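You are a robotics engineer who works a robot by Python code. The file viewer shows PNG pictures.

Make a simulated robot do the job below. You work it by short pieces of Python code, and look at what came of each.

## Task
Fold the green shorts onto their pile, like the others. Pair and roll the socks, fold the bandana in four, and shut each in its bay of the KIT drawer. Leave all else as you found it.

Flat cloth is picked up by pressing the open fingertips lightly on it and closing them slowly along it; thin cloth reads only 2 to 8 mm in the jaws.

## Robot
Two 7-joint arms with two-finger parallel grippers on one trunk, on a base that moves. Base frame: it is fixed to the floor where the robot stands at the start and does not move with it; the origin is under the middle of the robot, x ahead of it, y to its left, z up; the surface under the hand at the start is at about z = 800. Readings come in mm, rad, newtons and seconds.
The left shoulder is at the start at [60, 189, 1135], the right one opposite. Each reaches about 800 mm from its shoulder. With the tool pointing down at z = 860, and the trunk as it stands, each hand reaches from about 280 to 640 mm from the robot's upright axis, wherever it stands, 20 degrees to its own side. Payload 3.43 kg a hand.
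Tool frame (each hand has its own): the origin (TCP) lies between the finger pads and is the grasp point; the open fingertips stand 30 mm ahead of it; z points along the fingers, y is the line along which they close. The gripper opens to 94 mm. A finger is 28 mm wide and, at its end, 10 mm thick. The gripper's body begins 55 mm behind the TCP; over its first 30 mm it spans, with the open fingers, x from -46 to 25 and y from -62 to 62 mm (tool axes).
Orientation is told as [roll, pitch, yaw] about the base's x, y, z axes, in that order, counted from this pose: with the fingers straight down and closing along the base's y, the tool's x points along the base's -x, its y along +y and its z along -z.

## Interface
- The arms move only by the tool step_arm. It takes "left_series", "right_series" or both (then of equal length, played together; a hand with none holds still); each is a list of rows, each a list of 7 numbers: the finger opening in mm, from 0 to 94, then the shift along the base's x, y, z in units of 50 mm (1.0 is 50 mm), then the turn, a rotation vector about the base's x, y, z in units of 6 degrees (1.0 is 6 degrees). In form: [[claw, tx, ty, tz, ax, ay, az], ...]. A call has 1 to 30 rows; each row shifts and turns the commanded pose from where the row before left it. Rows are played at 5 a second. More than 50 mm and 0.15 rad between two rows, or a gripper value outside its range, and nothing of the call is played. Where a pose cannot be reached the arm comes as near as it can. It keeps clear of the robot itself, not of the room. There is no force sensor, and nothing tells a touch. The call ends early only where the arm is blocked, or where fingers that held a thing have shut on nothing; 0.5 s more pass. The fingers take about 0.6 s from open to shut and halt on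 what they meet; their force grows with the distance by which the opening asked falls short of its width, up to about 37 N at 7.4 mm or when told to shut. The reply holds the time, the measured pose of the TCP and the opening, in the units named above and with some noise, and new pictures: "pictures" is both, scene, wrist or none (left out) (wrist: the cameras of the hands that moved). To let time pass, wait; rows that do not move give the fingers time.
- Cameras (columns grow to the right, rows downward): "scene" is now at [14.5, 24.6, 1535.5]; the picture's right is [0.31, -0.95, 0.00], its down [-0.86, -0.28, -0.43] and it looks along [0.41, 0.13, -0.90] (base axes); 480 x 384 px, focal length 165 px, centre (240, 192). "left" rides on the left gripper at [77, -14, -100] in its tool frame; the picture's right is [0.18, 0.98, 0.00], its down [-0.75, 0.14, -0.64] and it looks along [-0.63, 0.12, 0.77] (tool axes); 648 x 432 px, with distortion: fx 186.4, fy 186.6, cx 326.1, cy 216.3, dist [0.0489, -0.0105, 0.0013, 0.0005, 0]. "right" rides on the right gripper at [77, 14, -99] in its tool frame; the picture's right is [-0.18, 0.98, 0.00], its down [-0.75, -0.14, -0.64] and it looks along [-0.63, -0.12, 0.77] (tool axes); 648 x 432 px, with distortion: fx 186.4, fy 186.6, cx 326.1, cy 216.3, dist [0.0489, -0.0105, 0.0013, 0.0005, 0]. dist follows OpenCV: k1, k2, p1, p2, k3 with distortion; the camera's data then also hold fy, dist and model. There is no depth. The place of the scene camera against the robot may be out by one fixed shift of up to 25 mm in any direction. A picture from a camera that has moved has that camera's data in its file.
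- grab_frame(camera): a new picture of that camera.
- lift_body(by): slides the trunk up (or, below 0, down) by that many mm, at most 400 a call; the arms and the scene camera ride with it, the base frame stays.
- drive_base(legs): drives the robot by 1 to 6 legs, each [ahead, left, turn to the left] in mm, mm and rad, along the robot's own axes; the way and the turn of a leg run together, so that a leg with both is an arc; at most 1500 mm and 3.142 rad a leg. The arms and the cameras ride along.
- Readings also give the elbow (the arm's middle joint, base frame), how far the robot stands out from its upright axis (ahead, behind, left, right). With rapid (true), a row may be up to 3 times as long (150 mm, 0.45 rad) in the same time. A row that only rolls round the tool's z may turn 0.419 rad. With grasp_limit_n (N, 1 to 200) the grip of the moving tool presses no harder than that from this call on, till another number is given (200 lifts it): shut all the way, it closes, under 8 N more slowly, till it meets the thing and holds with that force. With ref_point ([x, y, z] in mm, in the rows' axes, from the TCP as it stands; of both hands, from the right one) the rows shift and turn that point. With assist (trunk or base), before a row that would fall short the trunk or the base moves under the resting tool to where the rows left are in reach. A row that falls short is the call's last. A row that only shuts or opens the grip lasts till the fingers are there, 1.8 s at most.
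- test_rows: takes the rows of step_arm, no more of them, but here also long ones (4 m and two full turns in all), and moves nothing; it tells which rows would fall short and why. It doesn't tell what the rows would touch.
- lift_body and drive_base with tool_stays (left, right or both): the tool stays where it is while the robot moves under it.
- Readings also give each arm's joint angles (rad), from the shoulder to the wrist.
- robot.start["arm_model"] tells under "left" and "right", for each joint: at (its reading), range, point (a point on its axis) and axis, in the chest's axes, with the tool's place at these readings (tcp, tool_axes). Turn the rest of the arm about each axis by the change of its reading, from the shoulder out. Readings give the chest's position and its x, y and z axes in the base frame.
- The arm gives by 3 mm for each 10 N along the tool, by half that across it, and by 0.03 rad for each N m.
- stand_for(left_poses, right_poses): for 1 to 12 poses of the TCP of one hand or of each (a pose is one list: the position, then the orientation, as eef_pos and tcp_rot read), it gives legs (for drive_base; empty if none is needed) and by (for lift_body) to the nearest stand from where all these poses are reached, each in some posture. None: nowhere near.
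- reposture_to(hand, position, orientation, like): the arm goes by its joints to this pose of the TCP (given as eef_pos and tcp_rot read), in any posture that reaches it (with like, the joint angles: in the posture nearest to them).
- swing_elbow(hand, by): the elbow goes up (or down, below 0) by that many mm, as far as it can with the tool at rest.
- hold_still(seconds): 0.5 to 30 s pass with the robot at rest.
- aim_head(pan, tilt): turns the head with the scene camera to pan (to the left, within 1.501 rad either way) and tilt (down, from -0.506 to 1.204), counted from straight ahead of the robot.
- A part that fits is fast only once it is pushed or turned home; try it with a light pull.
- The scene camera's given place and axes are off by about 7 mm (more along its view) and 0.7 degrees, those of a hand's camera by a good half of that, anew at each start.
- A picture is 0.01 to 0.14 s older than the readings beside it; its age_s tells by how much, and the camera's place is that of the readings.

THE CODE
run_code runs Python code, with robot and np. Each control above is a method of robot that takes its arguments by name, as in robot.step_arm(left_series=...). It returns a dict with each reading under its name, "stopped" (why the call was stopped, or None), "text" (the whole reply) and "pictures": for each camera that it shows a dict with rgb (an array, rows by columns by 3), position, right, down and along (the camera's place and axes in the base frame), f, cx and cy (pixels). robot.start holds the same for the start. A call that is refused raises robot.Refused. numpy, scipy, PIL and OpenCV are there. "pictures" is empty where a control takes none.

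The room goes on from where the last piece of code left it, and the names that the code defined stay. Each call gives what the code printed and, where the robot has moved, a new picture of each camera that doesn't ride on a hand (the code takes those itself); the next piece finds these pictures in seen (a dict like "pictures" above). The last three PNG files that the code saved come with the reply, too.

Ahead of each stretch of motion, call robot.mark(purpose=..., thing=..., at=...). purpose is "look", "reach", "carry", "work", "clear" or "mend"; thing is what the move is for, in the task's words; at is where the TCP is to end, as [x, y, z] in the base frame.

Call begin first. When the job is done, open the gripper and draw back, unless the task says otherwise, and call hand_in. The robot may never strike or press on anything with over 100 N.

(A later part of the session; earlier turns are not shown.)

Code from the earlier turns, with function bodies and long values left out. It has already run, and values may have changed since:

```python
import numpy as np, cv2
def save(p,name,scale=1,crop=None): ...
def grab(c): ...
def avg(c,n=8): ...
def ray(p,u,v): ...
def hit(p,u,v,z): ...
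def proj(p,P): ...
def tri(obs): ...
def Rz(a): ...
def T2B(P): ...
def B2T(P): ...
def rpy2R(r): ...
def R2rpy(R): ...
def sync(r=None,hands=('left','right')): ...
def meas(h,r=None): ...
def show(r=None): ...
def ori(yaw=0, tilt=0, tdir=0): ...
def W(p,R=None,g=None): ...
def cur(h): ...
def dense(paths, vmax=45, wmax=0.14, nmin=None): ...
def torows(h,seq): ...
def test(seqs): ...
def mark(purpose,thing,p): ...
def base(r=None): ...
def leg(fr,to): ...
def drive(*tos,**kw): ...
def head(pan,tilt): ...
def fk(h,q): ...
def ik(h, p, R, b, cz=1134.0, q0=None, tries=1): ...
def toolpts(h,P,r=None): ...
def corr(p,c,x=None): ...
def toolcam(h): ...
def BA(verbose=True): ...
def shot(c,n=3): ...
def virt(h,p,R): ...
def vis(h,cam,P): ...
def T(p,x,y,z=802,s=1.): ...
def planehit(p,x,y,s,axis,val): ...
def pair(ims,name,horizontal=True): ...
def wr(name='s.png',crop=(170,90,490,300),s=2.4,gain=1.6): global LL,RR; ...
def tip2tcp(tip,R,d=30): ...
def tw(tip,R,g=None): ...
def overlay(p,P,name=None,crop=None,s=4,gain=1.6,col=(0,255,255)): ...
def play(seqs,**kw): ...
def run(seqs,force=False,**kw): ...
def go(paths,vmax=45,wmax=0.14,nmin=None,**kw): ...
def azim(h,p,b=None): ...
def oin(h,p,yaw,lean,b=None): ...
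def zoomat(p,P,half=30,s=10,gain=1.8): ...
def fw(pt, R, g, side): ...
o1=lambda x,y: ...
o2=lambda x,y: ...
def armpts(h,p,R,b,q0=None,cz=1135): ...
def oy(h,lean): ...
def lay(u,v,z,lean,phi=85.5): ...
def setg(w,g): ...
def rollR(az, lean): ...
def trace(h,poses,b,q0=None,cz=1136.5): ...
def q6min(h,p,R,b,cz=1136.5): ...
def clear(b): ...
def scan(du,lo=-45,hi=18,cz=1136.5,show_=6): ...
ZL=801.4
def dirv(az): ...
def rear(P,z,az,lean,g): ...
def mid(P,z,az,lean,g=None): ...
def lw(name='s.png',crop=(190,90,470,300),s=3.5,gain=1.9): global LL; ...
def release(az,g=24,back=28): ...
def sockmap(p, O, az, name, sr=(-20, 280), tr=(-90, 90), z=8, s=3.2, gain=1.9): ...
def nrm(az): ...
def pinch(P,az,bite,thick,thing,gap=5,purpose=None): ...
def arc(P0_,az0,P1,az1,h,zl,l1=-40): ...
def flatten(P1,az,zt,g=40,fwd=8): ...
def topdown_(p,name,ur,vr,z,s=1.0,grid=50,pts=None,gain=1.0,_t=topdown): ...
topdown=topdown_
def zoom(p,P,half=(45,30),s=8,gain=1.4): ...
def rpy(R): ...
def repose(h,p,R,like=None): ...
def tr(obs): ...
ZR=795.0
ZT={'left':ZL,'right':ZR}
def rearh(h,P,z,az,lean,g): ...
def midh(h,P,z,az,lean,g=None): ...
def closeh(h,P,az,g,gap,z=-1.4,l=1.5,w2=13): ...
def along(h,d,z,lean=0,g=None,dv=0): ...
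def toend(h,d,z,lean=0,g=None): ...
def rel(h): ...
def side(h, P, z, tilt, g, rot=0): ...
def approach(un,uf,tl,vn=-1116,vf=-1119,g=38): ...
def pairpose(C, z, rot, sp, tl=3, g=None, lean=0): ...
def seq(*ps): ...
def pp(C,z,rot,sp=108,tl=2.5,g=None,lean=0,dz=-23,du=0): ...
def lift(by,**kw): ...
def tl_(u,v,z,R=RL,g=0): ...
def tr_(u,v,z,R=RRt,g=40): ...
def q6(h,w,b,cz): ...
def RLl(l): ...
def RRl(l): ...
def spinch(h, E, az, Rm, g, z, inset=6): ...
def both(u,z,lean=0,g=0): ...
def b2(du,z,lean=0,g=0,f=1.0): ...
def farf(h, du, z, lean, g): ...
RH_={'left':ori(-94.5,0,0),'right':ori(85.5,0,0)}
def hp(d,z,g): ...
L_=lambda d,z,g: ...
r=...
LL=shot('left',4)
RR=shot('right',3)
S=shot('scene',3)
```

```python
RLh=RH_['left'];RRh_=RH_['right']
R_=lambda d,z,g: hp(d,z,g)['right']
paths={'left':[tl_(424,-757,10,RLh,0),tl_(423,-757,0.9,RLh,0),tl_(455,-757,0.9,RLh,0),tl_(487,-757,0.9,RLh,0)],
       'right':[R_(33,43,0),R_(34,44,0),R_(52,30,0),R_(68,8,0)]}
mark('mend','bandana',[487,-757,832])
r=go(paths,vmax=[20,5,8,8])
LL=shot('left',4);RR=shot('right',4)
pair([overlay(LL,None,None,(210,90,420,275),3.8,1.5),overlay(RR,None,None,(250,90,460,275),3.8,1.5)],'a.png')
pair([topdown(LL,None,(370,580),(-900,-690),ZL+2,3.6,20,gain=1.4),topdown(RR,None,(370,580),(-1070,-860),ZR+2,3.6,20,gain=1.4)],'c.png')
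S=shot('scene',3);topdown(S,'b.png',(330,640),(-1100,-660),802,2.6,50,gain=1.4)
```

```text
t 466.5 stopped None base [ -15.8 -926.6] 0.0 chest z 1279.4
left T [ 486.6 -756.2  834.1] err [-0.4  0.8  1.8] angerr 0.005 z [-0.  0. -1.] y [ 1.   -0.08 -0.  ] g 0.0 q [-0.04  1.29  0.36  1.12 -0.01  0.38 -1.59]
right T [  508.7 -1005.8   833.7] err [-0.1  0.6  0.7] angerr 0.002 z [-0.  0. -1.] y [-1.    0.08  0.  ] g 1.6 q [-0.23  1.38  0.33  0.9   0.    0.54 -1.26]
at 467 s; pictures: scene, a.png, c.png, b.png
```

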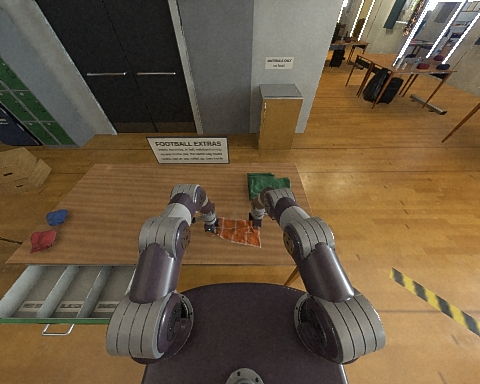

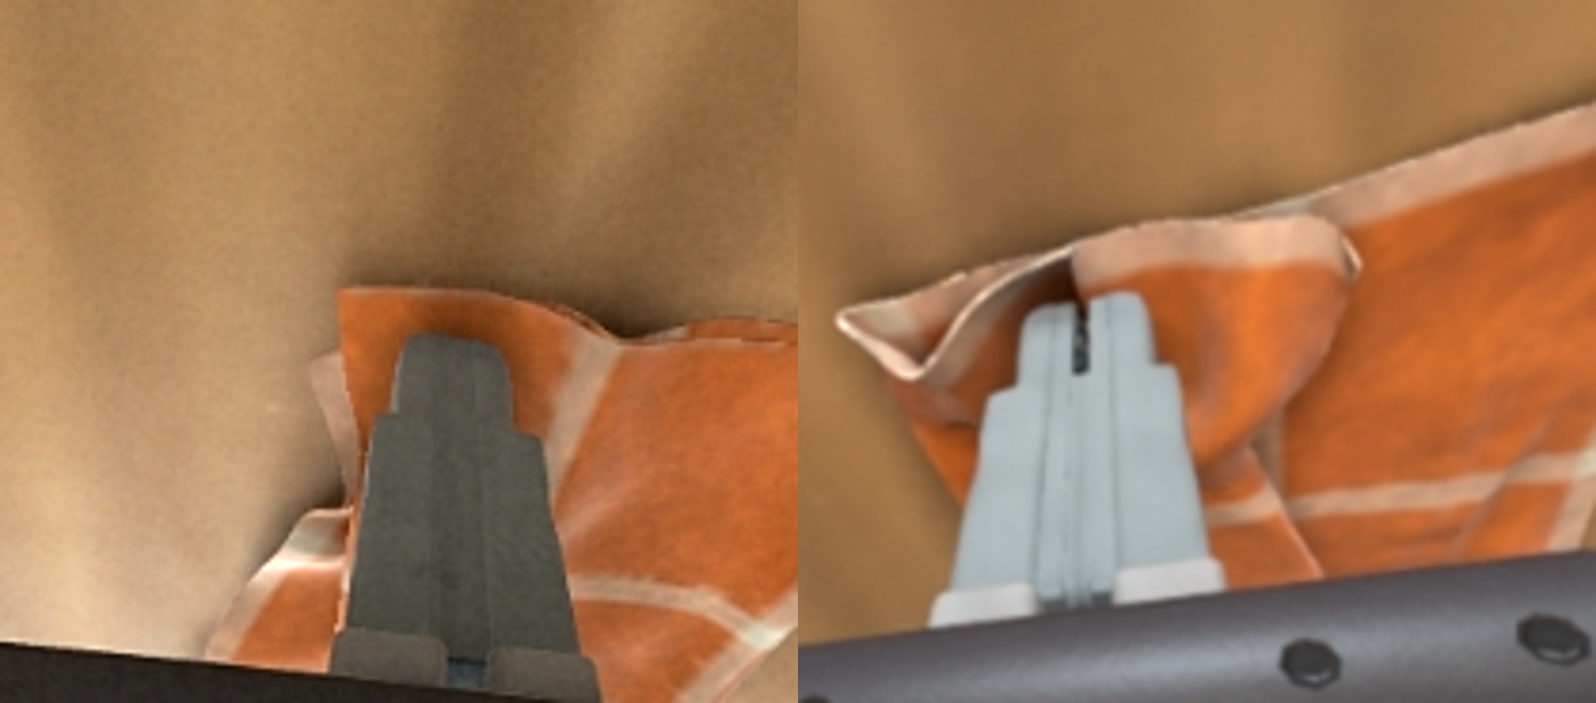

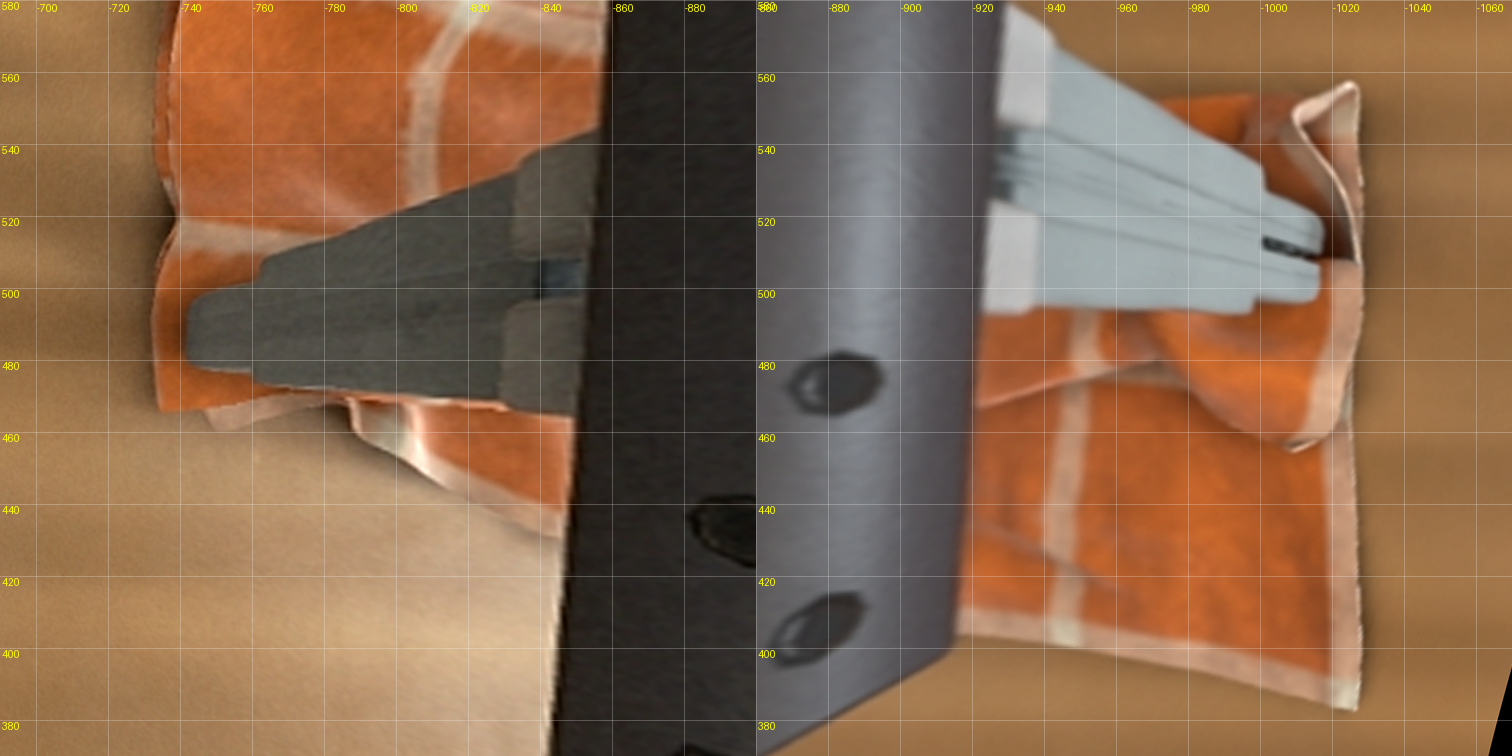

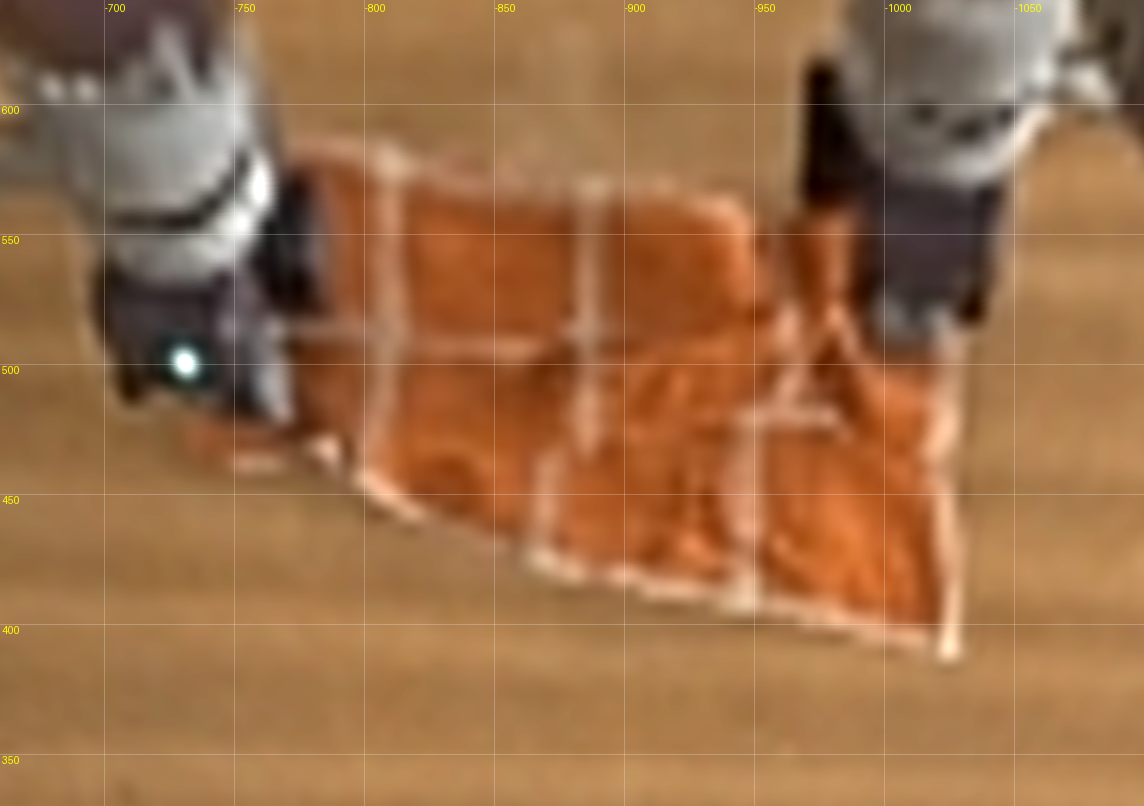

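```python
mark('mend','bandana',[505,-1056,836])
paths={'left':[tl_(487,-757,25,RLh,0),tl_(480,-790,70,ori(-65,0,0),20),tl_(472,-830,90,ori(-35,0,0),36),tl_(470,-835,92,ori(-30,0,0),36),tl_(465,-870,95,ori(0,0,0),36)],
       'right':[tr_(508,-1012,12,RRh_,0),tr_(504,-1045,14,RRh_,0),tr_(504,-1060,7,RRh_,0),tr_(508,-1060,9,RRh_,26),tr_(500,-1085,70,ori(55,0,0),36)]}
sq=dense(paths,[25,22,22,10,25],.13,[1,4,3,2,3]);print(len(sq['left']),test(sq))
r=run(sq)
LL=shot('left',4);RR=shot('right',4)
pair([overlay(LL,None,None,(110,60,420,275),2.6,1.5),overlay(RR,None,None,(230,70,470,275),3.3,1.5)],'a.png')
pair([topdown(LL,None,(360,590),(-1100,-880),ZL+2,3.6,20,gain=1.4),topdown(RR,None,(360,590),(-1100,-880),ZR+2,3.6,20,gain=1.4)],'c.png')
S=shot('scene',3);topdown(S,'b.png',(330,640),(-1130,-690),802,2.6,50,gain=1.4)
```

```text
17 every row is in reach
t 470.7 stopped None base [ -15.8 -926.6] 0.0 chest z 1279.5
left T [ 464.7 -869.7  925.7] err [-0.3  0.3 -0.7] angerr 0.003 z [-0.  0. -1.] y [-0.  1.  0.] g 36.2 q [-0.3   0.98  0.4   1.33 -0.    0.43  0.31]
right T [  499.7 -1085.2   894.5] err [-0.3 -0.2 -0.5] angerr 0.003 z [ 0.  0. -1.] y [-0.82  0.57  0.  ] g 36.7 q [-0.07  1.09  0.44  1.15  0.    0.46 -0.9 ]
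at 471 s; pictures: scene, a.png, c.png, b.png
```

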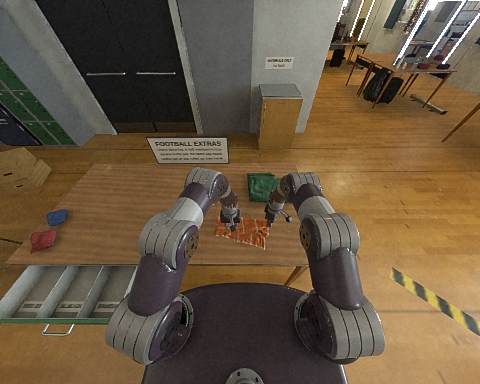

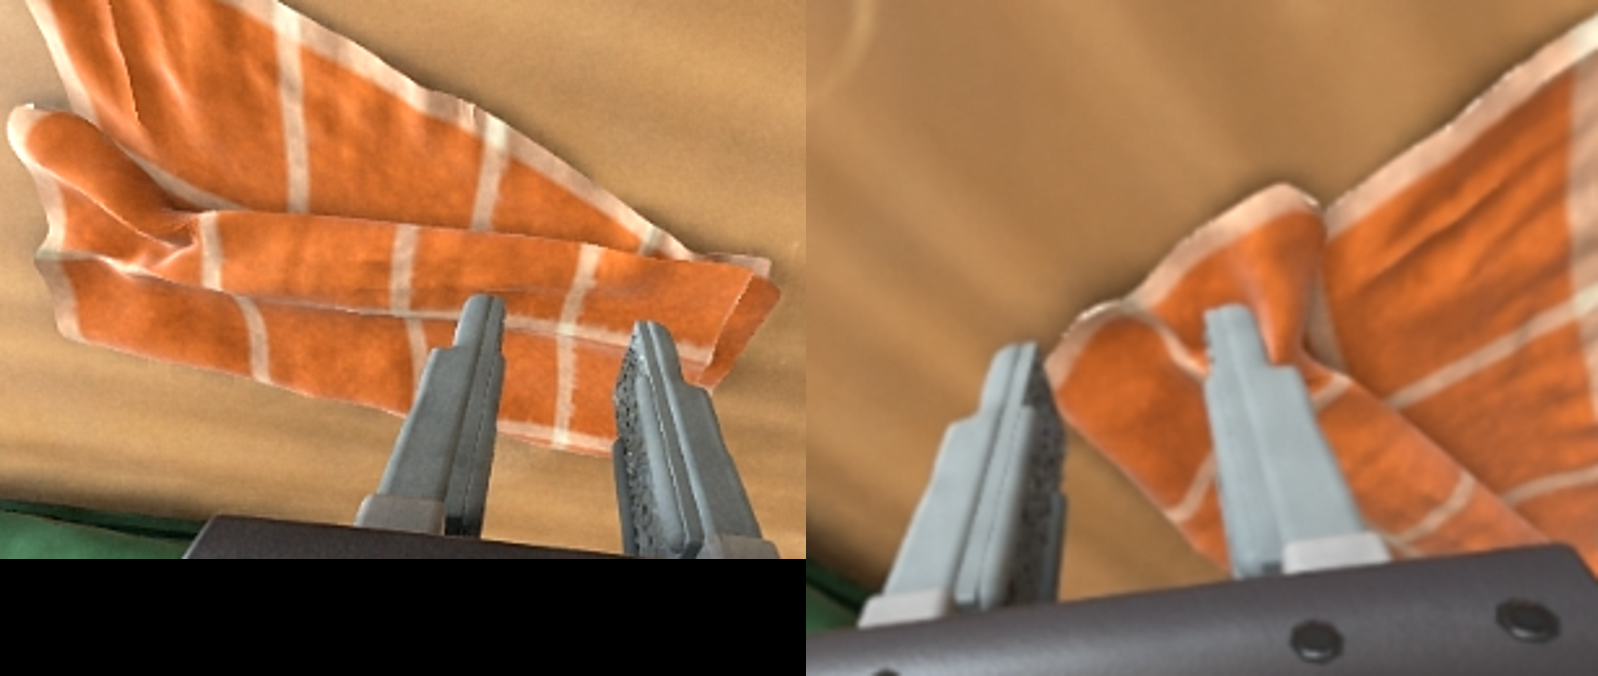

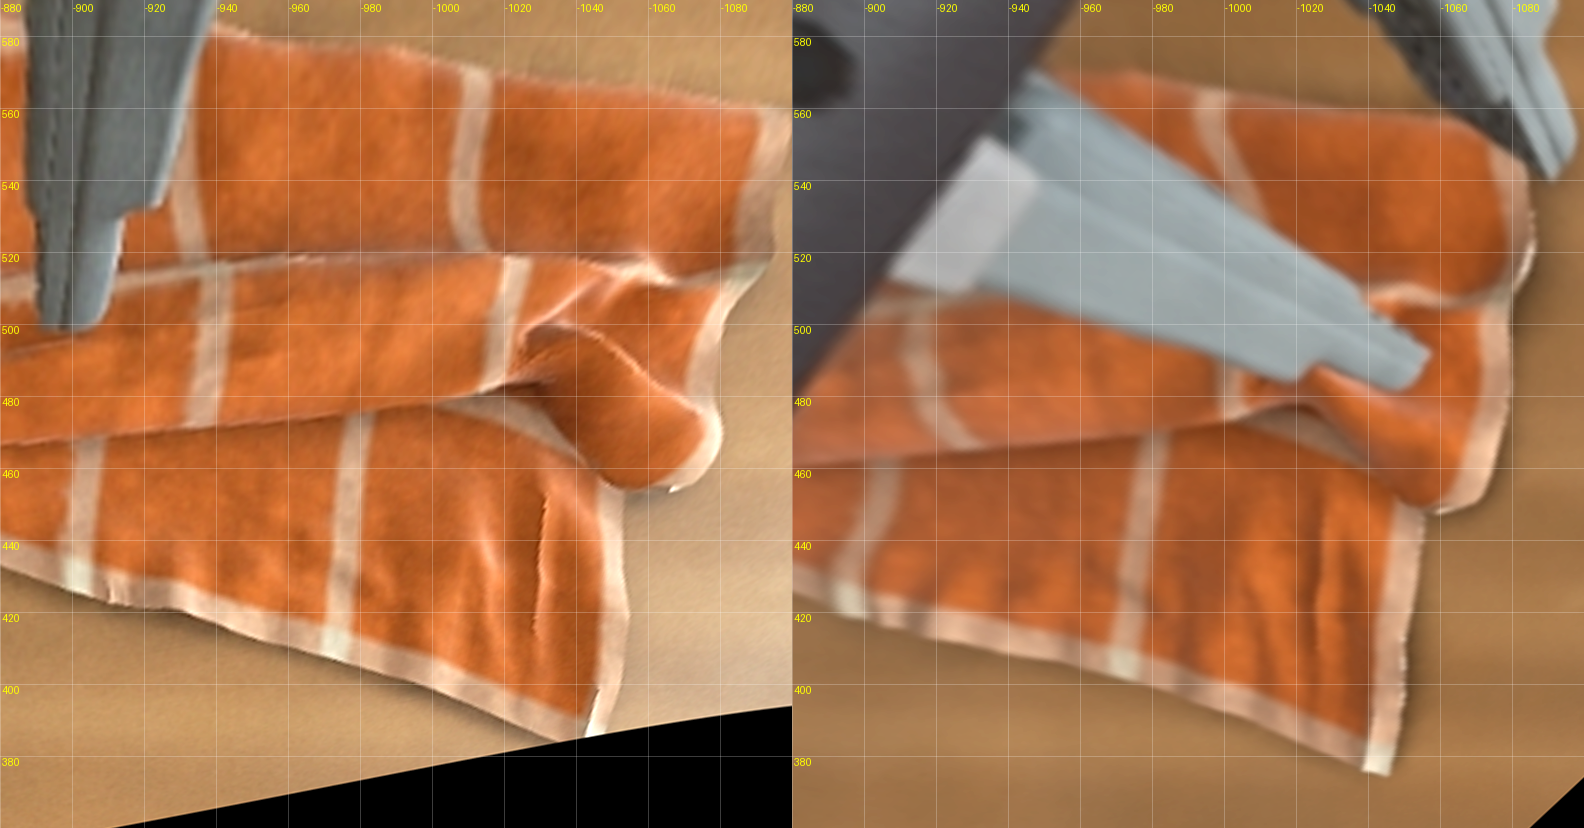

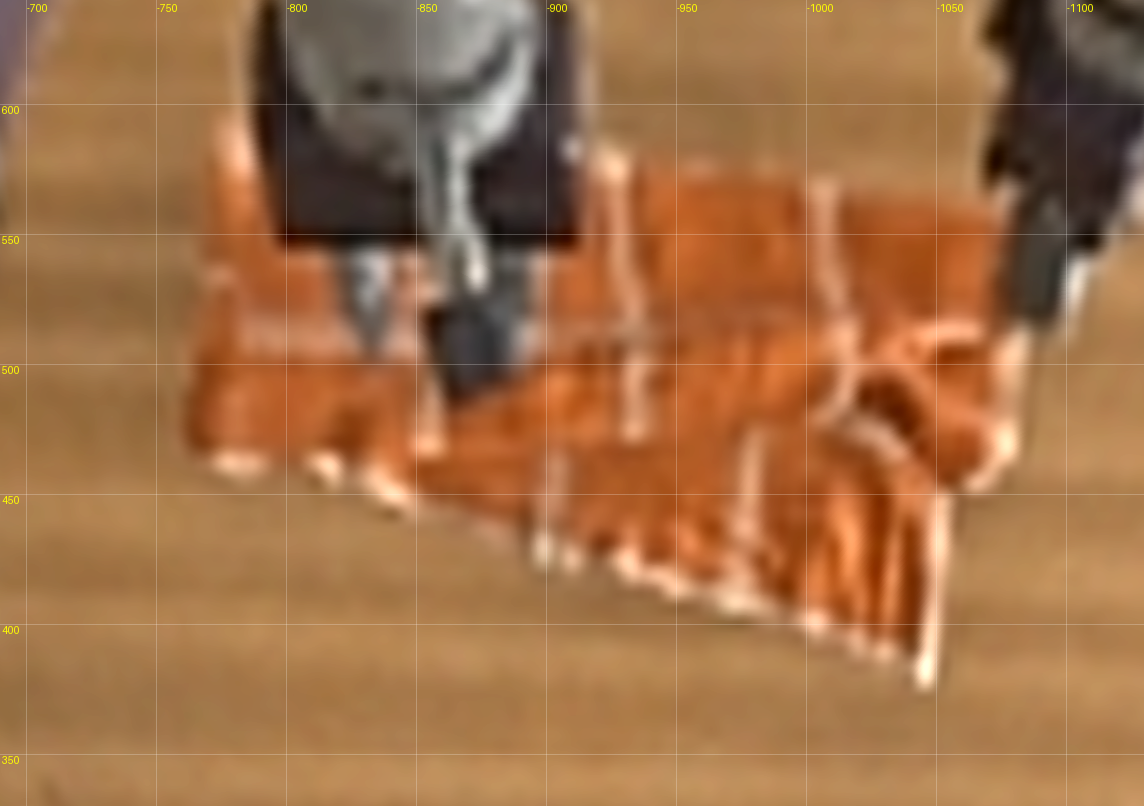

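```python
mark('mend','bandana',[478,-1068,833])
r=drive((-20,-1018,0.0))
R0y=ori(0,0,0)
paths={'left':[tl_(476,-1066,42,R0y,28)],'right':[tr_(420,-1235,85,ori(15,0,0),36)]}
sq=dense(paths,30,.13,None);print(len(sq['left']),test(sq))
r=run(sq)
LL=shot('left',4)
pair([overlay(LL,None,None,(220,40,440,260),3.6,1.5),topdown(LL,None,(360,580),(-1140,-960),ZL+6,3.6,20,gain=1.4)],'a.png')
```

```text
t 472.4 stopped None base [  -17.8 -1020.2] -0.001 chest z 1279.4
left T [ 460.6 -963.4  925.6] err [0. 0. 0.] angerr 0.0 z [-0.  0. -1.] y [-0.  1.  0.] g 36.2 q [-0.3   0.98  0.4   1.33 -0.    0.43  0.31]
right T [  496.  -1178.7   894.6] err [0. 0. 0.] angerr 0.0 z [ 0.  0. -1.] y [-0.82  0.57  0.  ] g 36.7 q [-0.07  1.09  0.44  1.15  0.    0.46 -0.9 ]
6 every row is in reach
t 474.8 stopped None base [  -17.7 -1020.1] -0.001 chest z 1279.4
left T [  476.1 -1066.1   873.6] err [ 0.1 -0.1  0.2] angerr 0.003 z [-0.  0. -1.] y [-0.  1.  0.] g 29.2 q [-0.49  1.31  0.26  0.98 -0.    0.59  0.5 ]
right T [  420.1 -1235.6   910. ] err [ 0.1 -0.6  0. ] angerr 0.004 z [ 0.  0. -1.] y [-0.26  0.97  0.  ] g 36.7 q [ 0.07  0.84  0.61  1.46  0.01  0.23 -0.34]
at 475 s; pictures: scene, a.png
```

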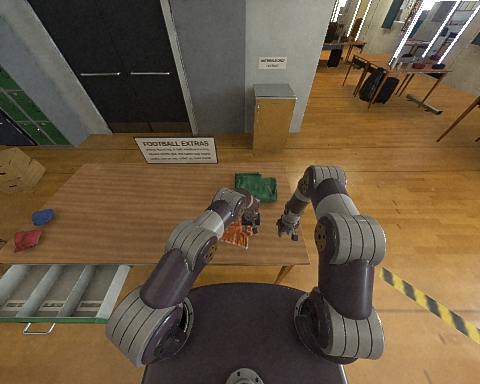

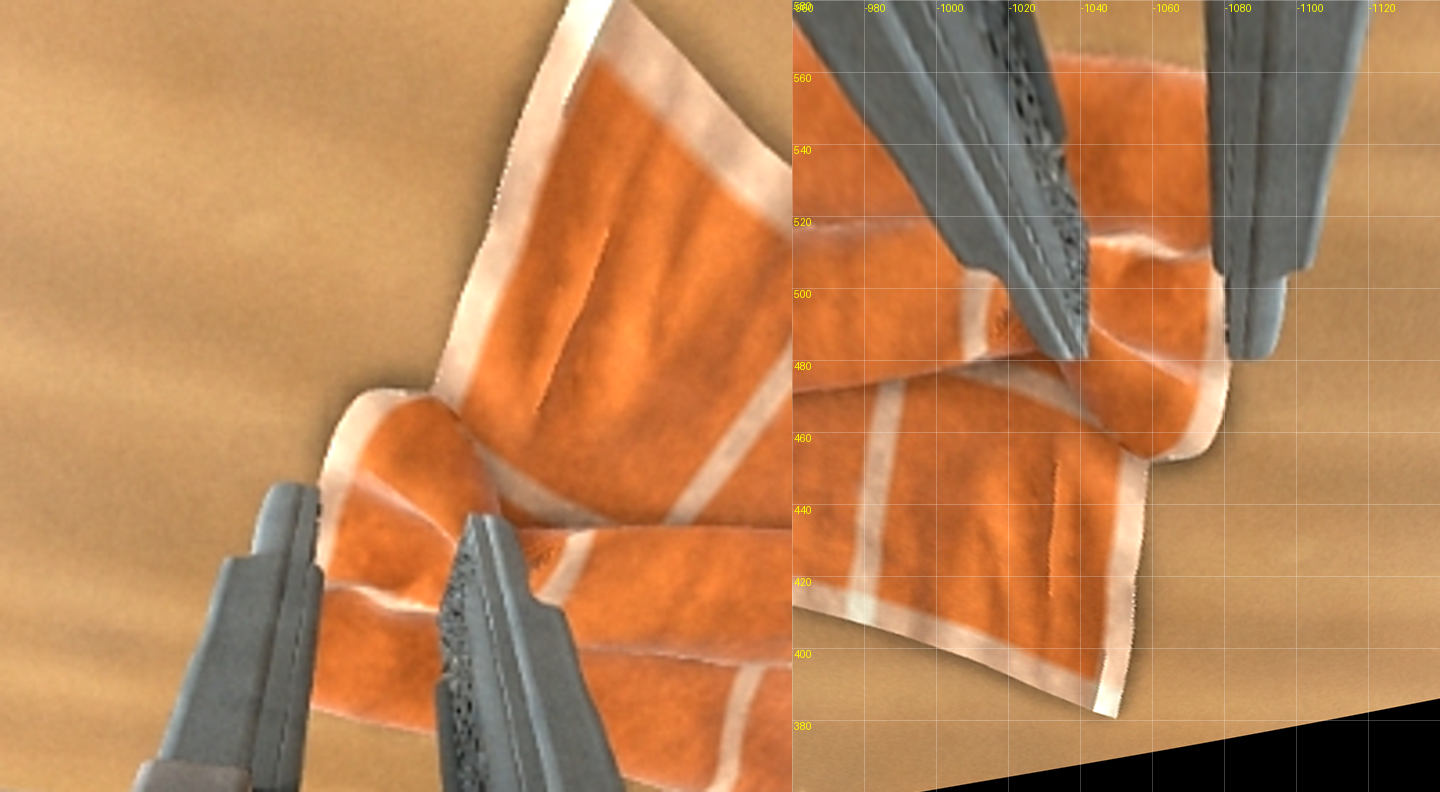

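```python
def epinch(h,E,az,Rm,bite,z=-1.0,gap=6,w2=13):
    # E: point on the edge; az: inward; outer finger on the table gap outside, inner finger stays put
    e=dirv(az);E=np.array(E,float);g=bite+gap;t=lambda d,z_,g_: tw([*(E+e*d),ZT[h]+z_],Rm,g_)
    c=g/2-gap;d1=c+(g-w2)/2*0.88
    return [t(c,z+17,g),t(c,z,g)],[t(d1,z,w2),t(d1+3.5,z+0.3,0),t(d1+4,z+1.5,0)]
dl,cl=epinch('left',(475,-1082),90,R0y,20)
r=go({'left':dl},vmax=[16,7])
r=go({'left':cl},nmin=[3,1,1])
lw('a.png',(220,60,440,260),3.8,1.5)
```

```text
t 476.2 stopped None base [  -17.7 -1020.1] -0.001 chest z 1279.7
left T [  474.4 -1075.5   833.7] err [-0.6 -0.5  3.3] angerr 0.004 z [-0.  0. -1.] y [-0.  1.  0.] g 26.2 q [-0.51  1.48  0.21  0.83 -0.    0.62  0.52]
right T [  419.2 -1235.6   910.4] err [-0.8 -0.6  0.4] angerr 0.006 z [ 0.  0. -1.] y [-0.26  0.97  0.  ] g 36.7 q [ 0.07  0.84  0.61  1.45  0.01  0.24 -0.34]
t 477.7 stopped None base [  -17.7 -1020.1] -0.001 chest z 1279.4
left T [  475.3 -1066.4   833.9] err [ 0.3 -1.1  2. ] angerr 0.005 z [ 0.  0. -1.] y [-0.  1.  0.] g 0.0 q [-0.49  1.46  0.23  0.86 -0.01  0.59  0.51]
right T [  419.7 -1235.8   910. ] err [-0.3 -0.8  0. ] angerr 0.004 z [ 0.  0. -1.] y [-0.26  0.97  0.  ] g 36.7 q [ 0.07  0.84  0.61  1.45  0.01  0.24 -0.34]
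at 478 s; pictures: scene, a.png
```

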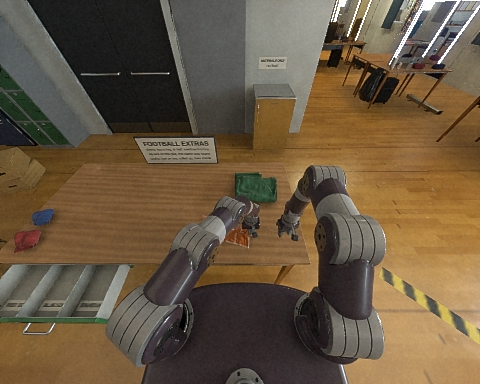

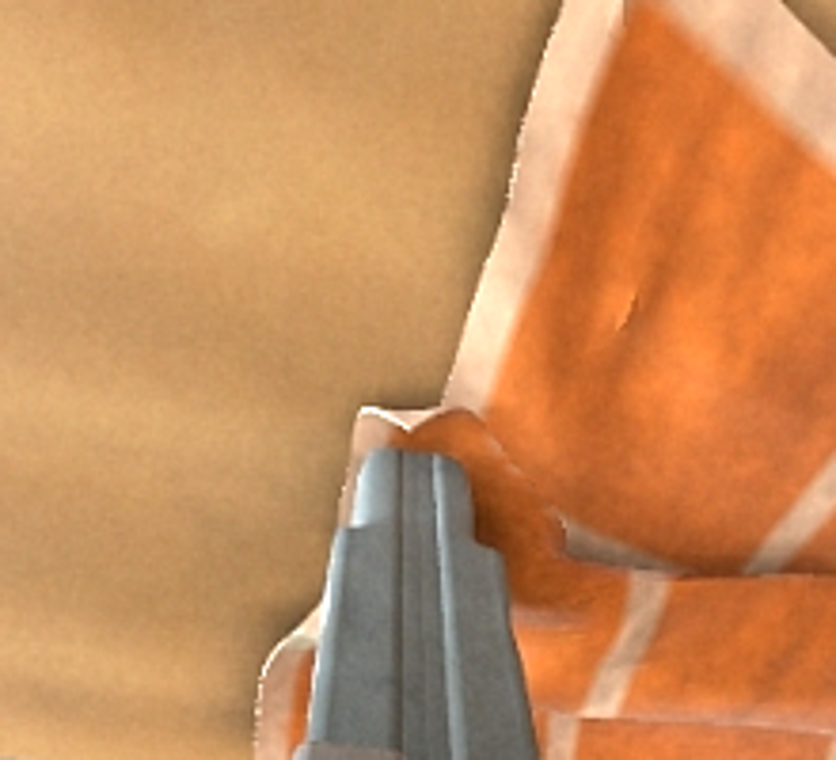

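```python
RA=ori(75,1.5,-15)
paths={'left':[tl_(475,-1066,30,R0y,0),tl_(492,-960,70,ori(-45,0,0),24),tl_(503,-850,48,ori(-90,0,0),30)],
       'right':[tr_(420,-1228,85,ori(18,0,0),36),tr_(410,-1150,75,ori(48,0,0),37),tr_(396,-1033,42,RA,37)]}
sq=dense(paths,[16,32,32],.14,None);print(len(sq['left']),test(sq))
mark('mend','bandana',[505,-850,836])
r=run(sq)
LL=shot('left',4);RR=shot('right',4)
pair([overlay(LL,None,None,(190,20,450,260),3.1,1.5),overlay(RR,None,None,(200,60,450,275),3.2,1.5)],'a.png')
pair([topdown(LL,None,(400,620),(-950,-740),ZL+6,3.6,20,gain=1.4),topdown(RR,None,(340,560),(-1100,-890),ZR+1,3.6,20,gain=1.4)],'c.png')
```

```text
14 every row is in reach
t 481.5 stopped None base [  -17.7 -1020.1] -0.001 chest z 1279.6
left T [ 502.1 -849.8  879.3] err [-0.9  0.2 -0.1] angerr 0.005 z [-0. -0. -1.] y [ 1.  0. -0.] g 28.4 q [-0.04  1.18  0.37  1.13  0.01  0.47 -1.54]
right T [  395.3 -1032.3   866.9] err [ 0.1  0.5 -0.1] angerr 0.005 z [ 0.03 -0.01 -1.  ] y [-0.97  0.26 -0.03] g 36.7 q [-0.48  1.    0.58  1.31 -0.1   0.22 -0.74]
at 482 s; pictures: scene, a.png, c.png
```

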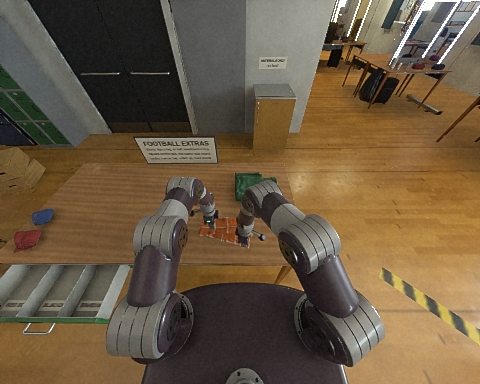

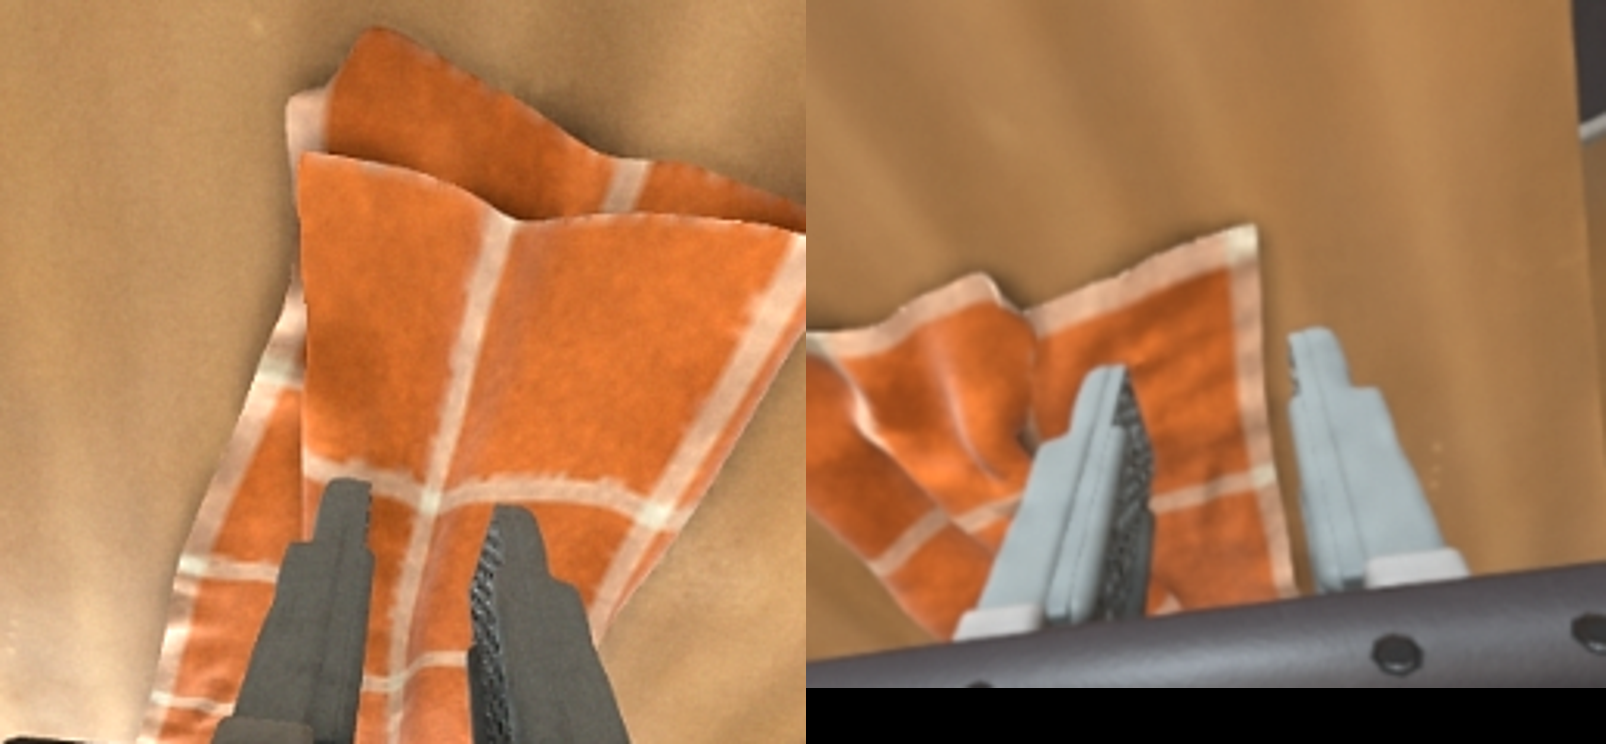

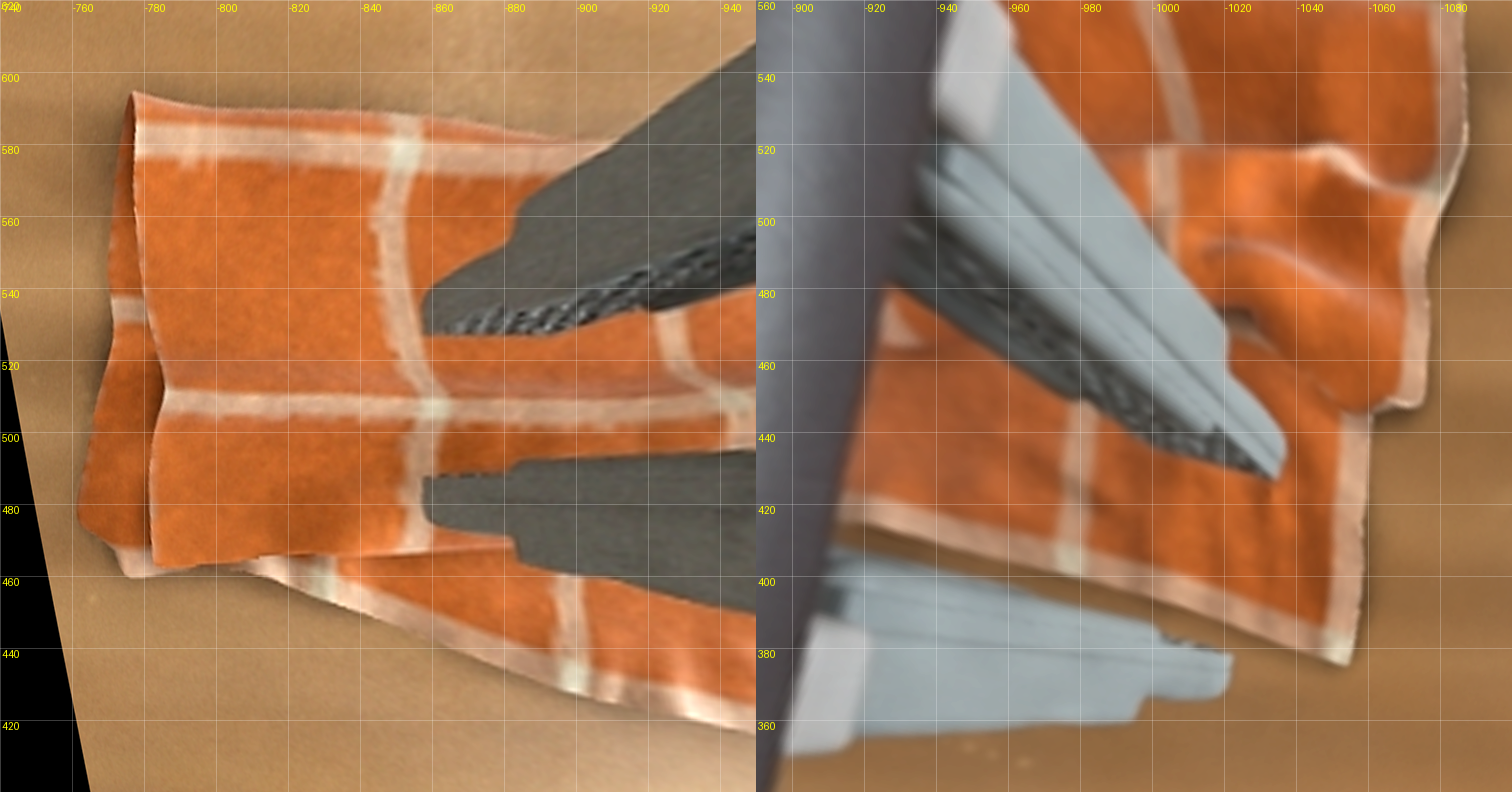

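```python
dr,cr=epinch('right',(381.5,-1035),-17,ori(73,2,-17),30,z=-1.4,gap=5)
RL0=ori(-90,0,0)
dl=[tl_(508,-845,20,RL0,28),tl_(508,-845,3.2,RL0,28)];cl=[tl_(508,-845,3.2,RL0,13),tl_(508,-845,3.6,RL0,0),tl_(508,-845,5,RL0,0)]
sq=dense({'left':dl,'right':dr},[16,7],.14,None);print(test(sq))
r=run(sq)
r=go({'left':cl,'right':cr},nmin=[4,1,1])
wr('a.png',(200,80,450,290),3.2,1.4)
```

```text
every row is in reach
t 482.9 stopped None base [  -17.7 -1020.1] -0.001 chest z 1279.9
left T [ 507.  -845.2  834.8] err [-1.  -0.2  0.2] angerr 0.005 z [-0. -0. -1.] y [ 1.  0. -0.] g 28.4 q [-0.03  1.35  0.33  0.98  0.01  0.48 -1.55]
right T [  392.5 -1038.4   827. ] err [ 0.1 -0.1  3.4] angerr 0.005 z [ 0.03 -0.01 -1.  ] y [-0.96  0.29 -0.03] g 33.5 q [-0.47  1.13  0.59  1.21 -0.14  0.19 -0.67]
t 484.7 stopped None base [  -17.7 -1020.1] -0.001 chest z 1279.3
left T [ 508.2 -844.7  836.5] err [0.2 0.3 0.1] angerr 0.006 z [-0.  0. -1.] y [ 1. -0. -0.] g 1.9 q [-0.03  1.34  0.32  0.98 -0.    0.49 -1.54]
right T [  406.2 -1042.    827.1] err [0.7 0.3 2. ] angerr 0.005 z [ 0.04 -0.01 -1.  ] y [-0.95  0.3  -0.04] g 2.2 q [-0.44  1.15  0.56  1.19 -0.12  0.21 -0.71]
at 485 s; pictures: scene, a.png
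```

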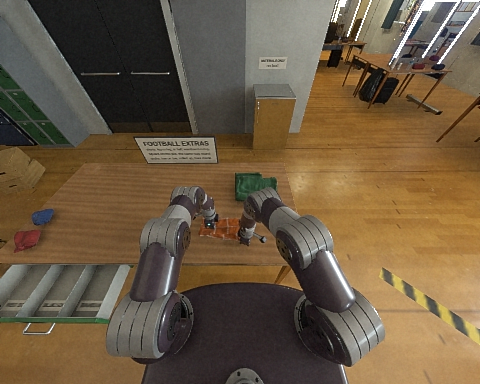

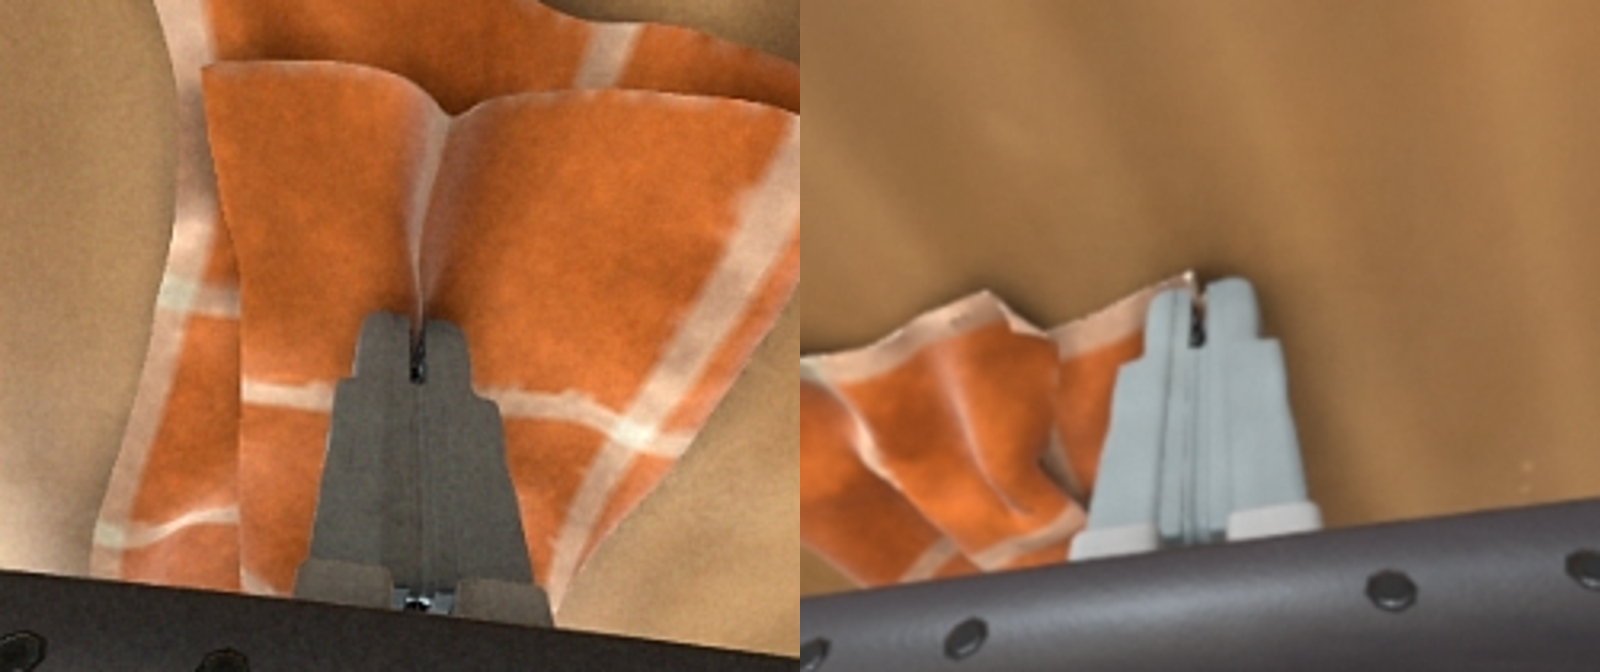

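```python
mark('mend','bandana',[570,-845,905])
r=go({'left':[tl_(514,-845,22,RL0,0),tl_(545,-845,58,RLl(3),0),tl_(572,-845,76,RLl(6),0)]},vmax=[12,16,14])
LL=shot('left',3)
overlay(LL,None,'a.png',(200,40,450,260),4.2,1.5)
S=shot('scene',3);topdown(S,'b.png',(360,680),(-1130,-690),802,2.6,50,gain=1.4)
```

```text
t 486.6 stopped None base [  -17.7 -1020.1] -0.001 chest z 1279.3
left T [ 568.2 -844.7  907.4] err [-0.6  0.3  0.2] angerr 0.003 z [ 0.11 -0.   -0.99] y [ 0.99 -0.    0.11] g 1.9 q [-0.03  1.24  0.27  0.97 -0.    0.55 -1.54]
right T [  406.2 -1041.9   827.1] err [0.7 0.4 2. ] angerr 0.005 z [ 0.04 -0.01 -1.  ] y [-0.95  0.3  -0.04] g 2.2 q [-0.44  1.15  0.56  1.19 -0.13  0.21 -0.7 ]
at 487 s; pictures: scene, a.png, b.png
```

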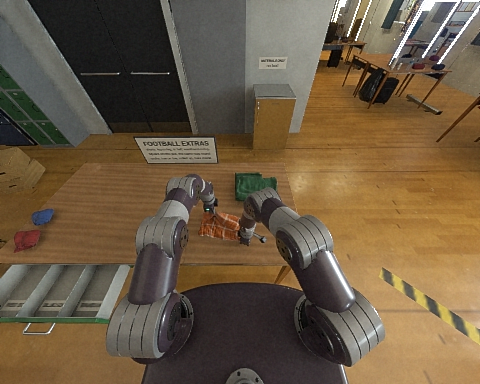

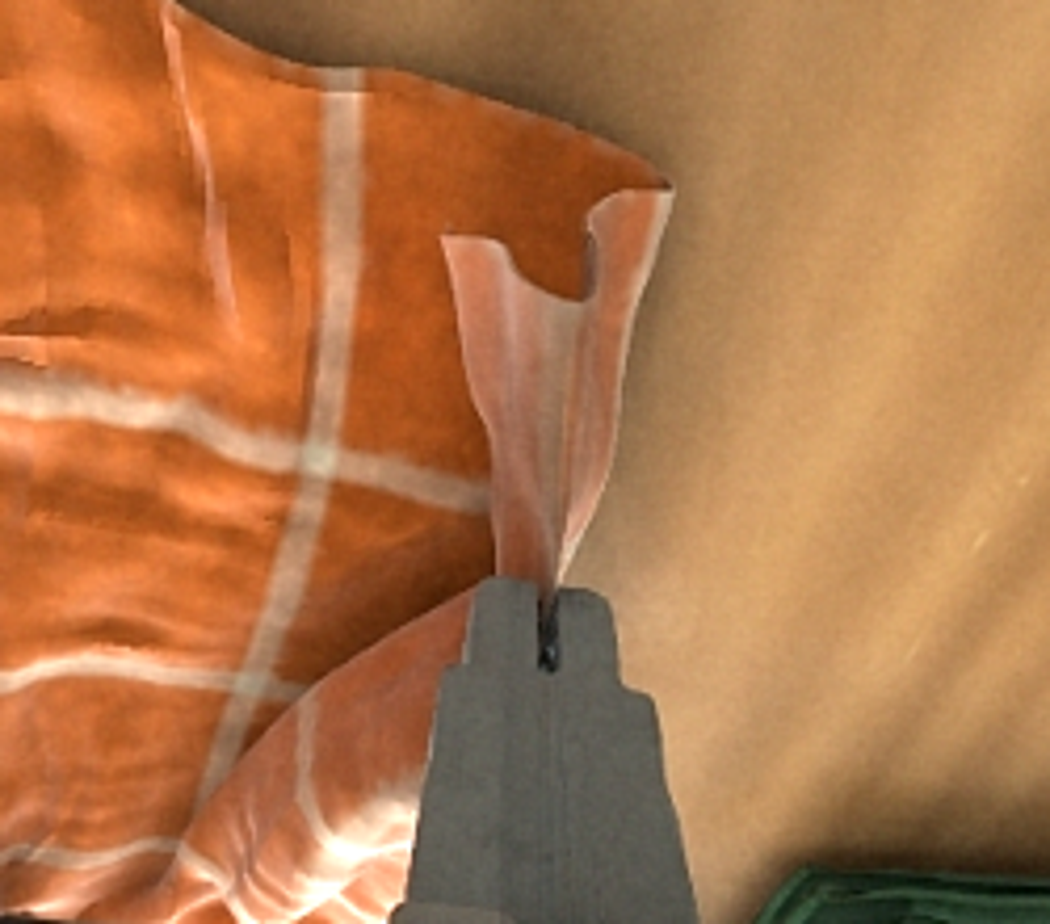

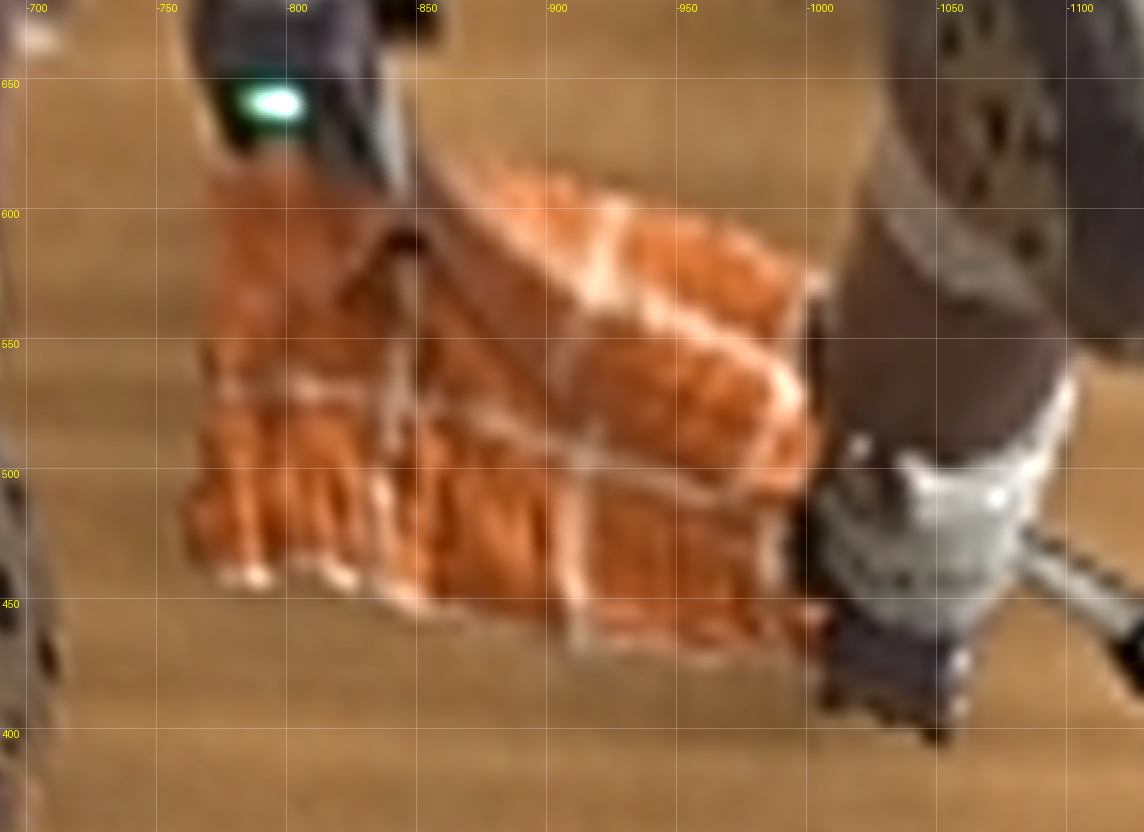

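```python
RB=ori(-98,0,0)
wp=[tl_(584,-845,50,RLl(10),0),tl_(590,-845,34,RLl(12),0),tl_(590,-845,40,RLl(12),26),tl_(560,-830,78,RLl(6),34),tl_(472,-790,48,RB,36)]
sq=dense({'left':wp},[14,14,10,25,30],.14,[1,1,2,1,1]);print(len(sq['left']),test(sq))
mark('mend','bandana',[475,-785,833])
r=run(sq)
LL=shot('left',4)
pair([overlay(LL,None,None,(210,60,450,270),3.3,1.5),topdown(LL,None,(400,600),(-920,-720),ZL+2,3.6,20,gain=1.4)],'a.png')
```

```text
13 every row is in reach
t 490.0 stopped None base [  -17.7 -1020.1] -0.001 chest z 1279.3
left T [ 471.5 -790.   879.5] err [-0.5 -0.   0.1] angerr 0.008 z [ 0.   -0.01 -1.  ] y [ 0.99 -0.14  0.  ] g 36.7 q [ 0.1   1.08  0.45  1.23  0.02  0.37 -1.83]
right T [  406.2 -1041.9   827.1] err [0.7 0.4 2. ] angerr 0.004 z [ 0.04 -0.01 -1.  ] y [-0.95  0.3  -0.04] g 2.2 q [-0.44  1.15  0.56  1.19 -0.13  0.21 -0.7 ]
at 490 s; pictures: scene, a.png
```

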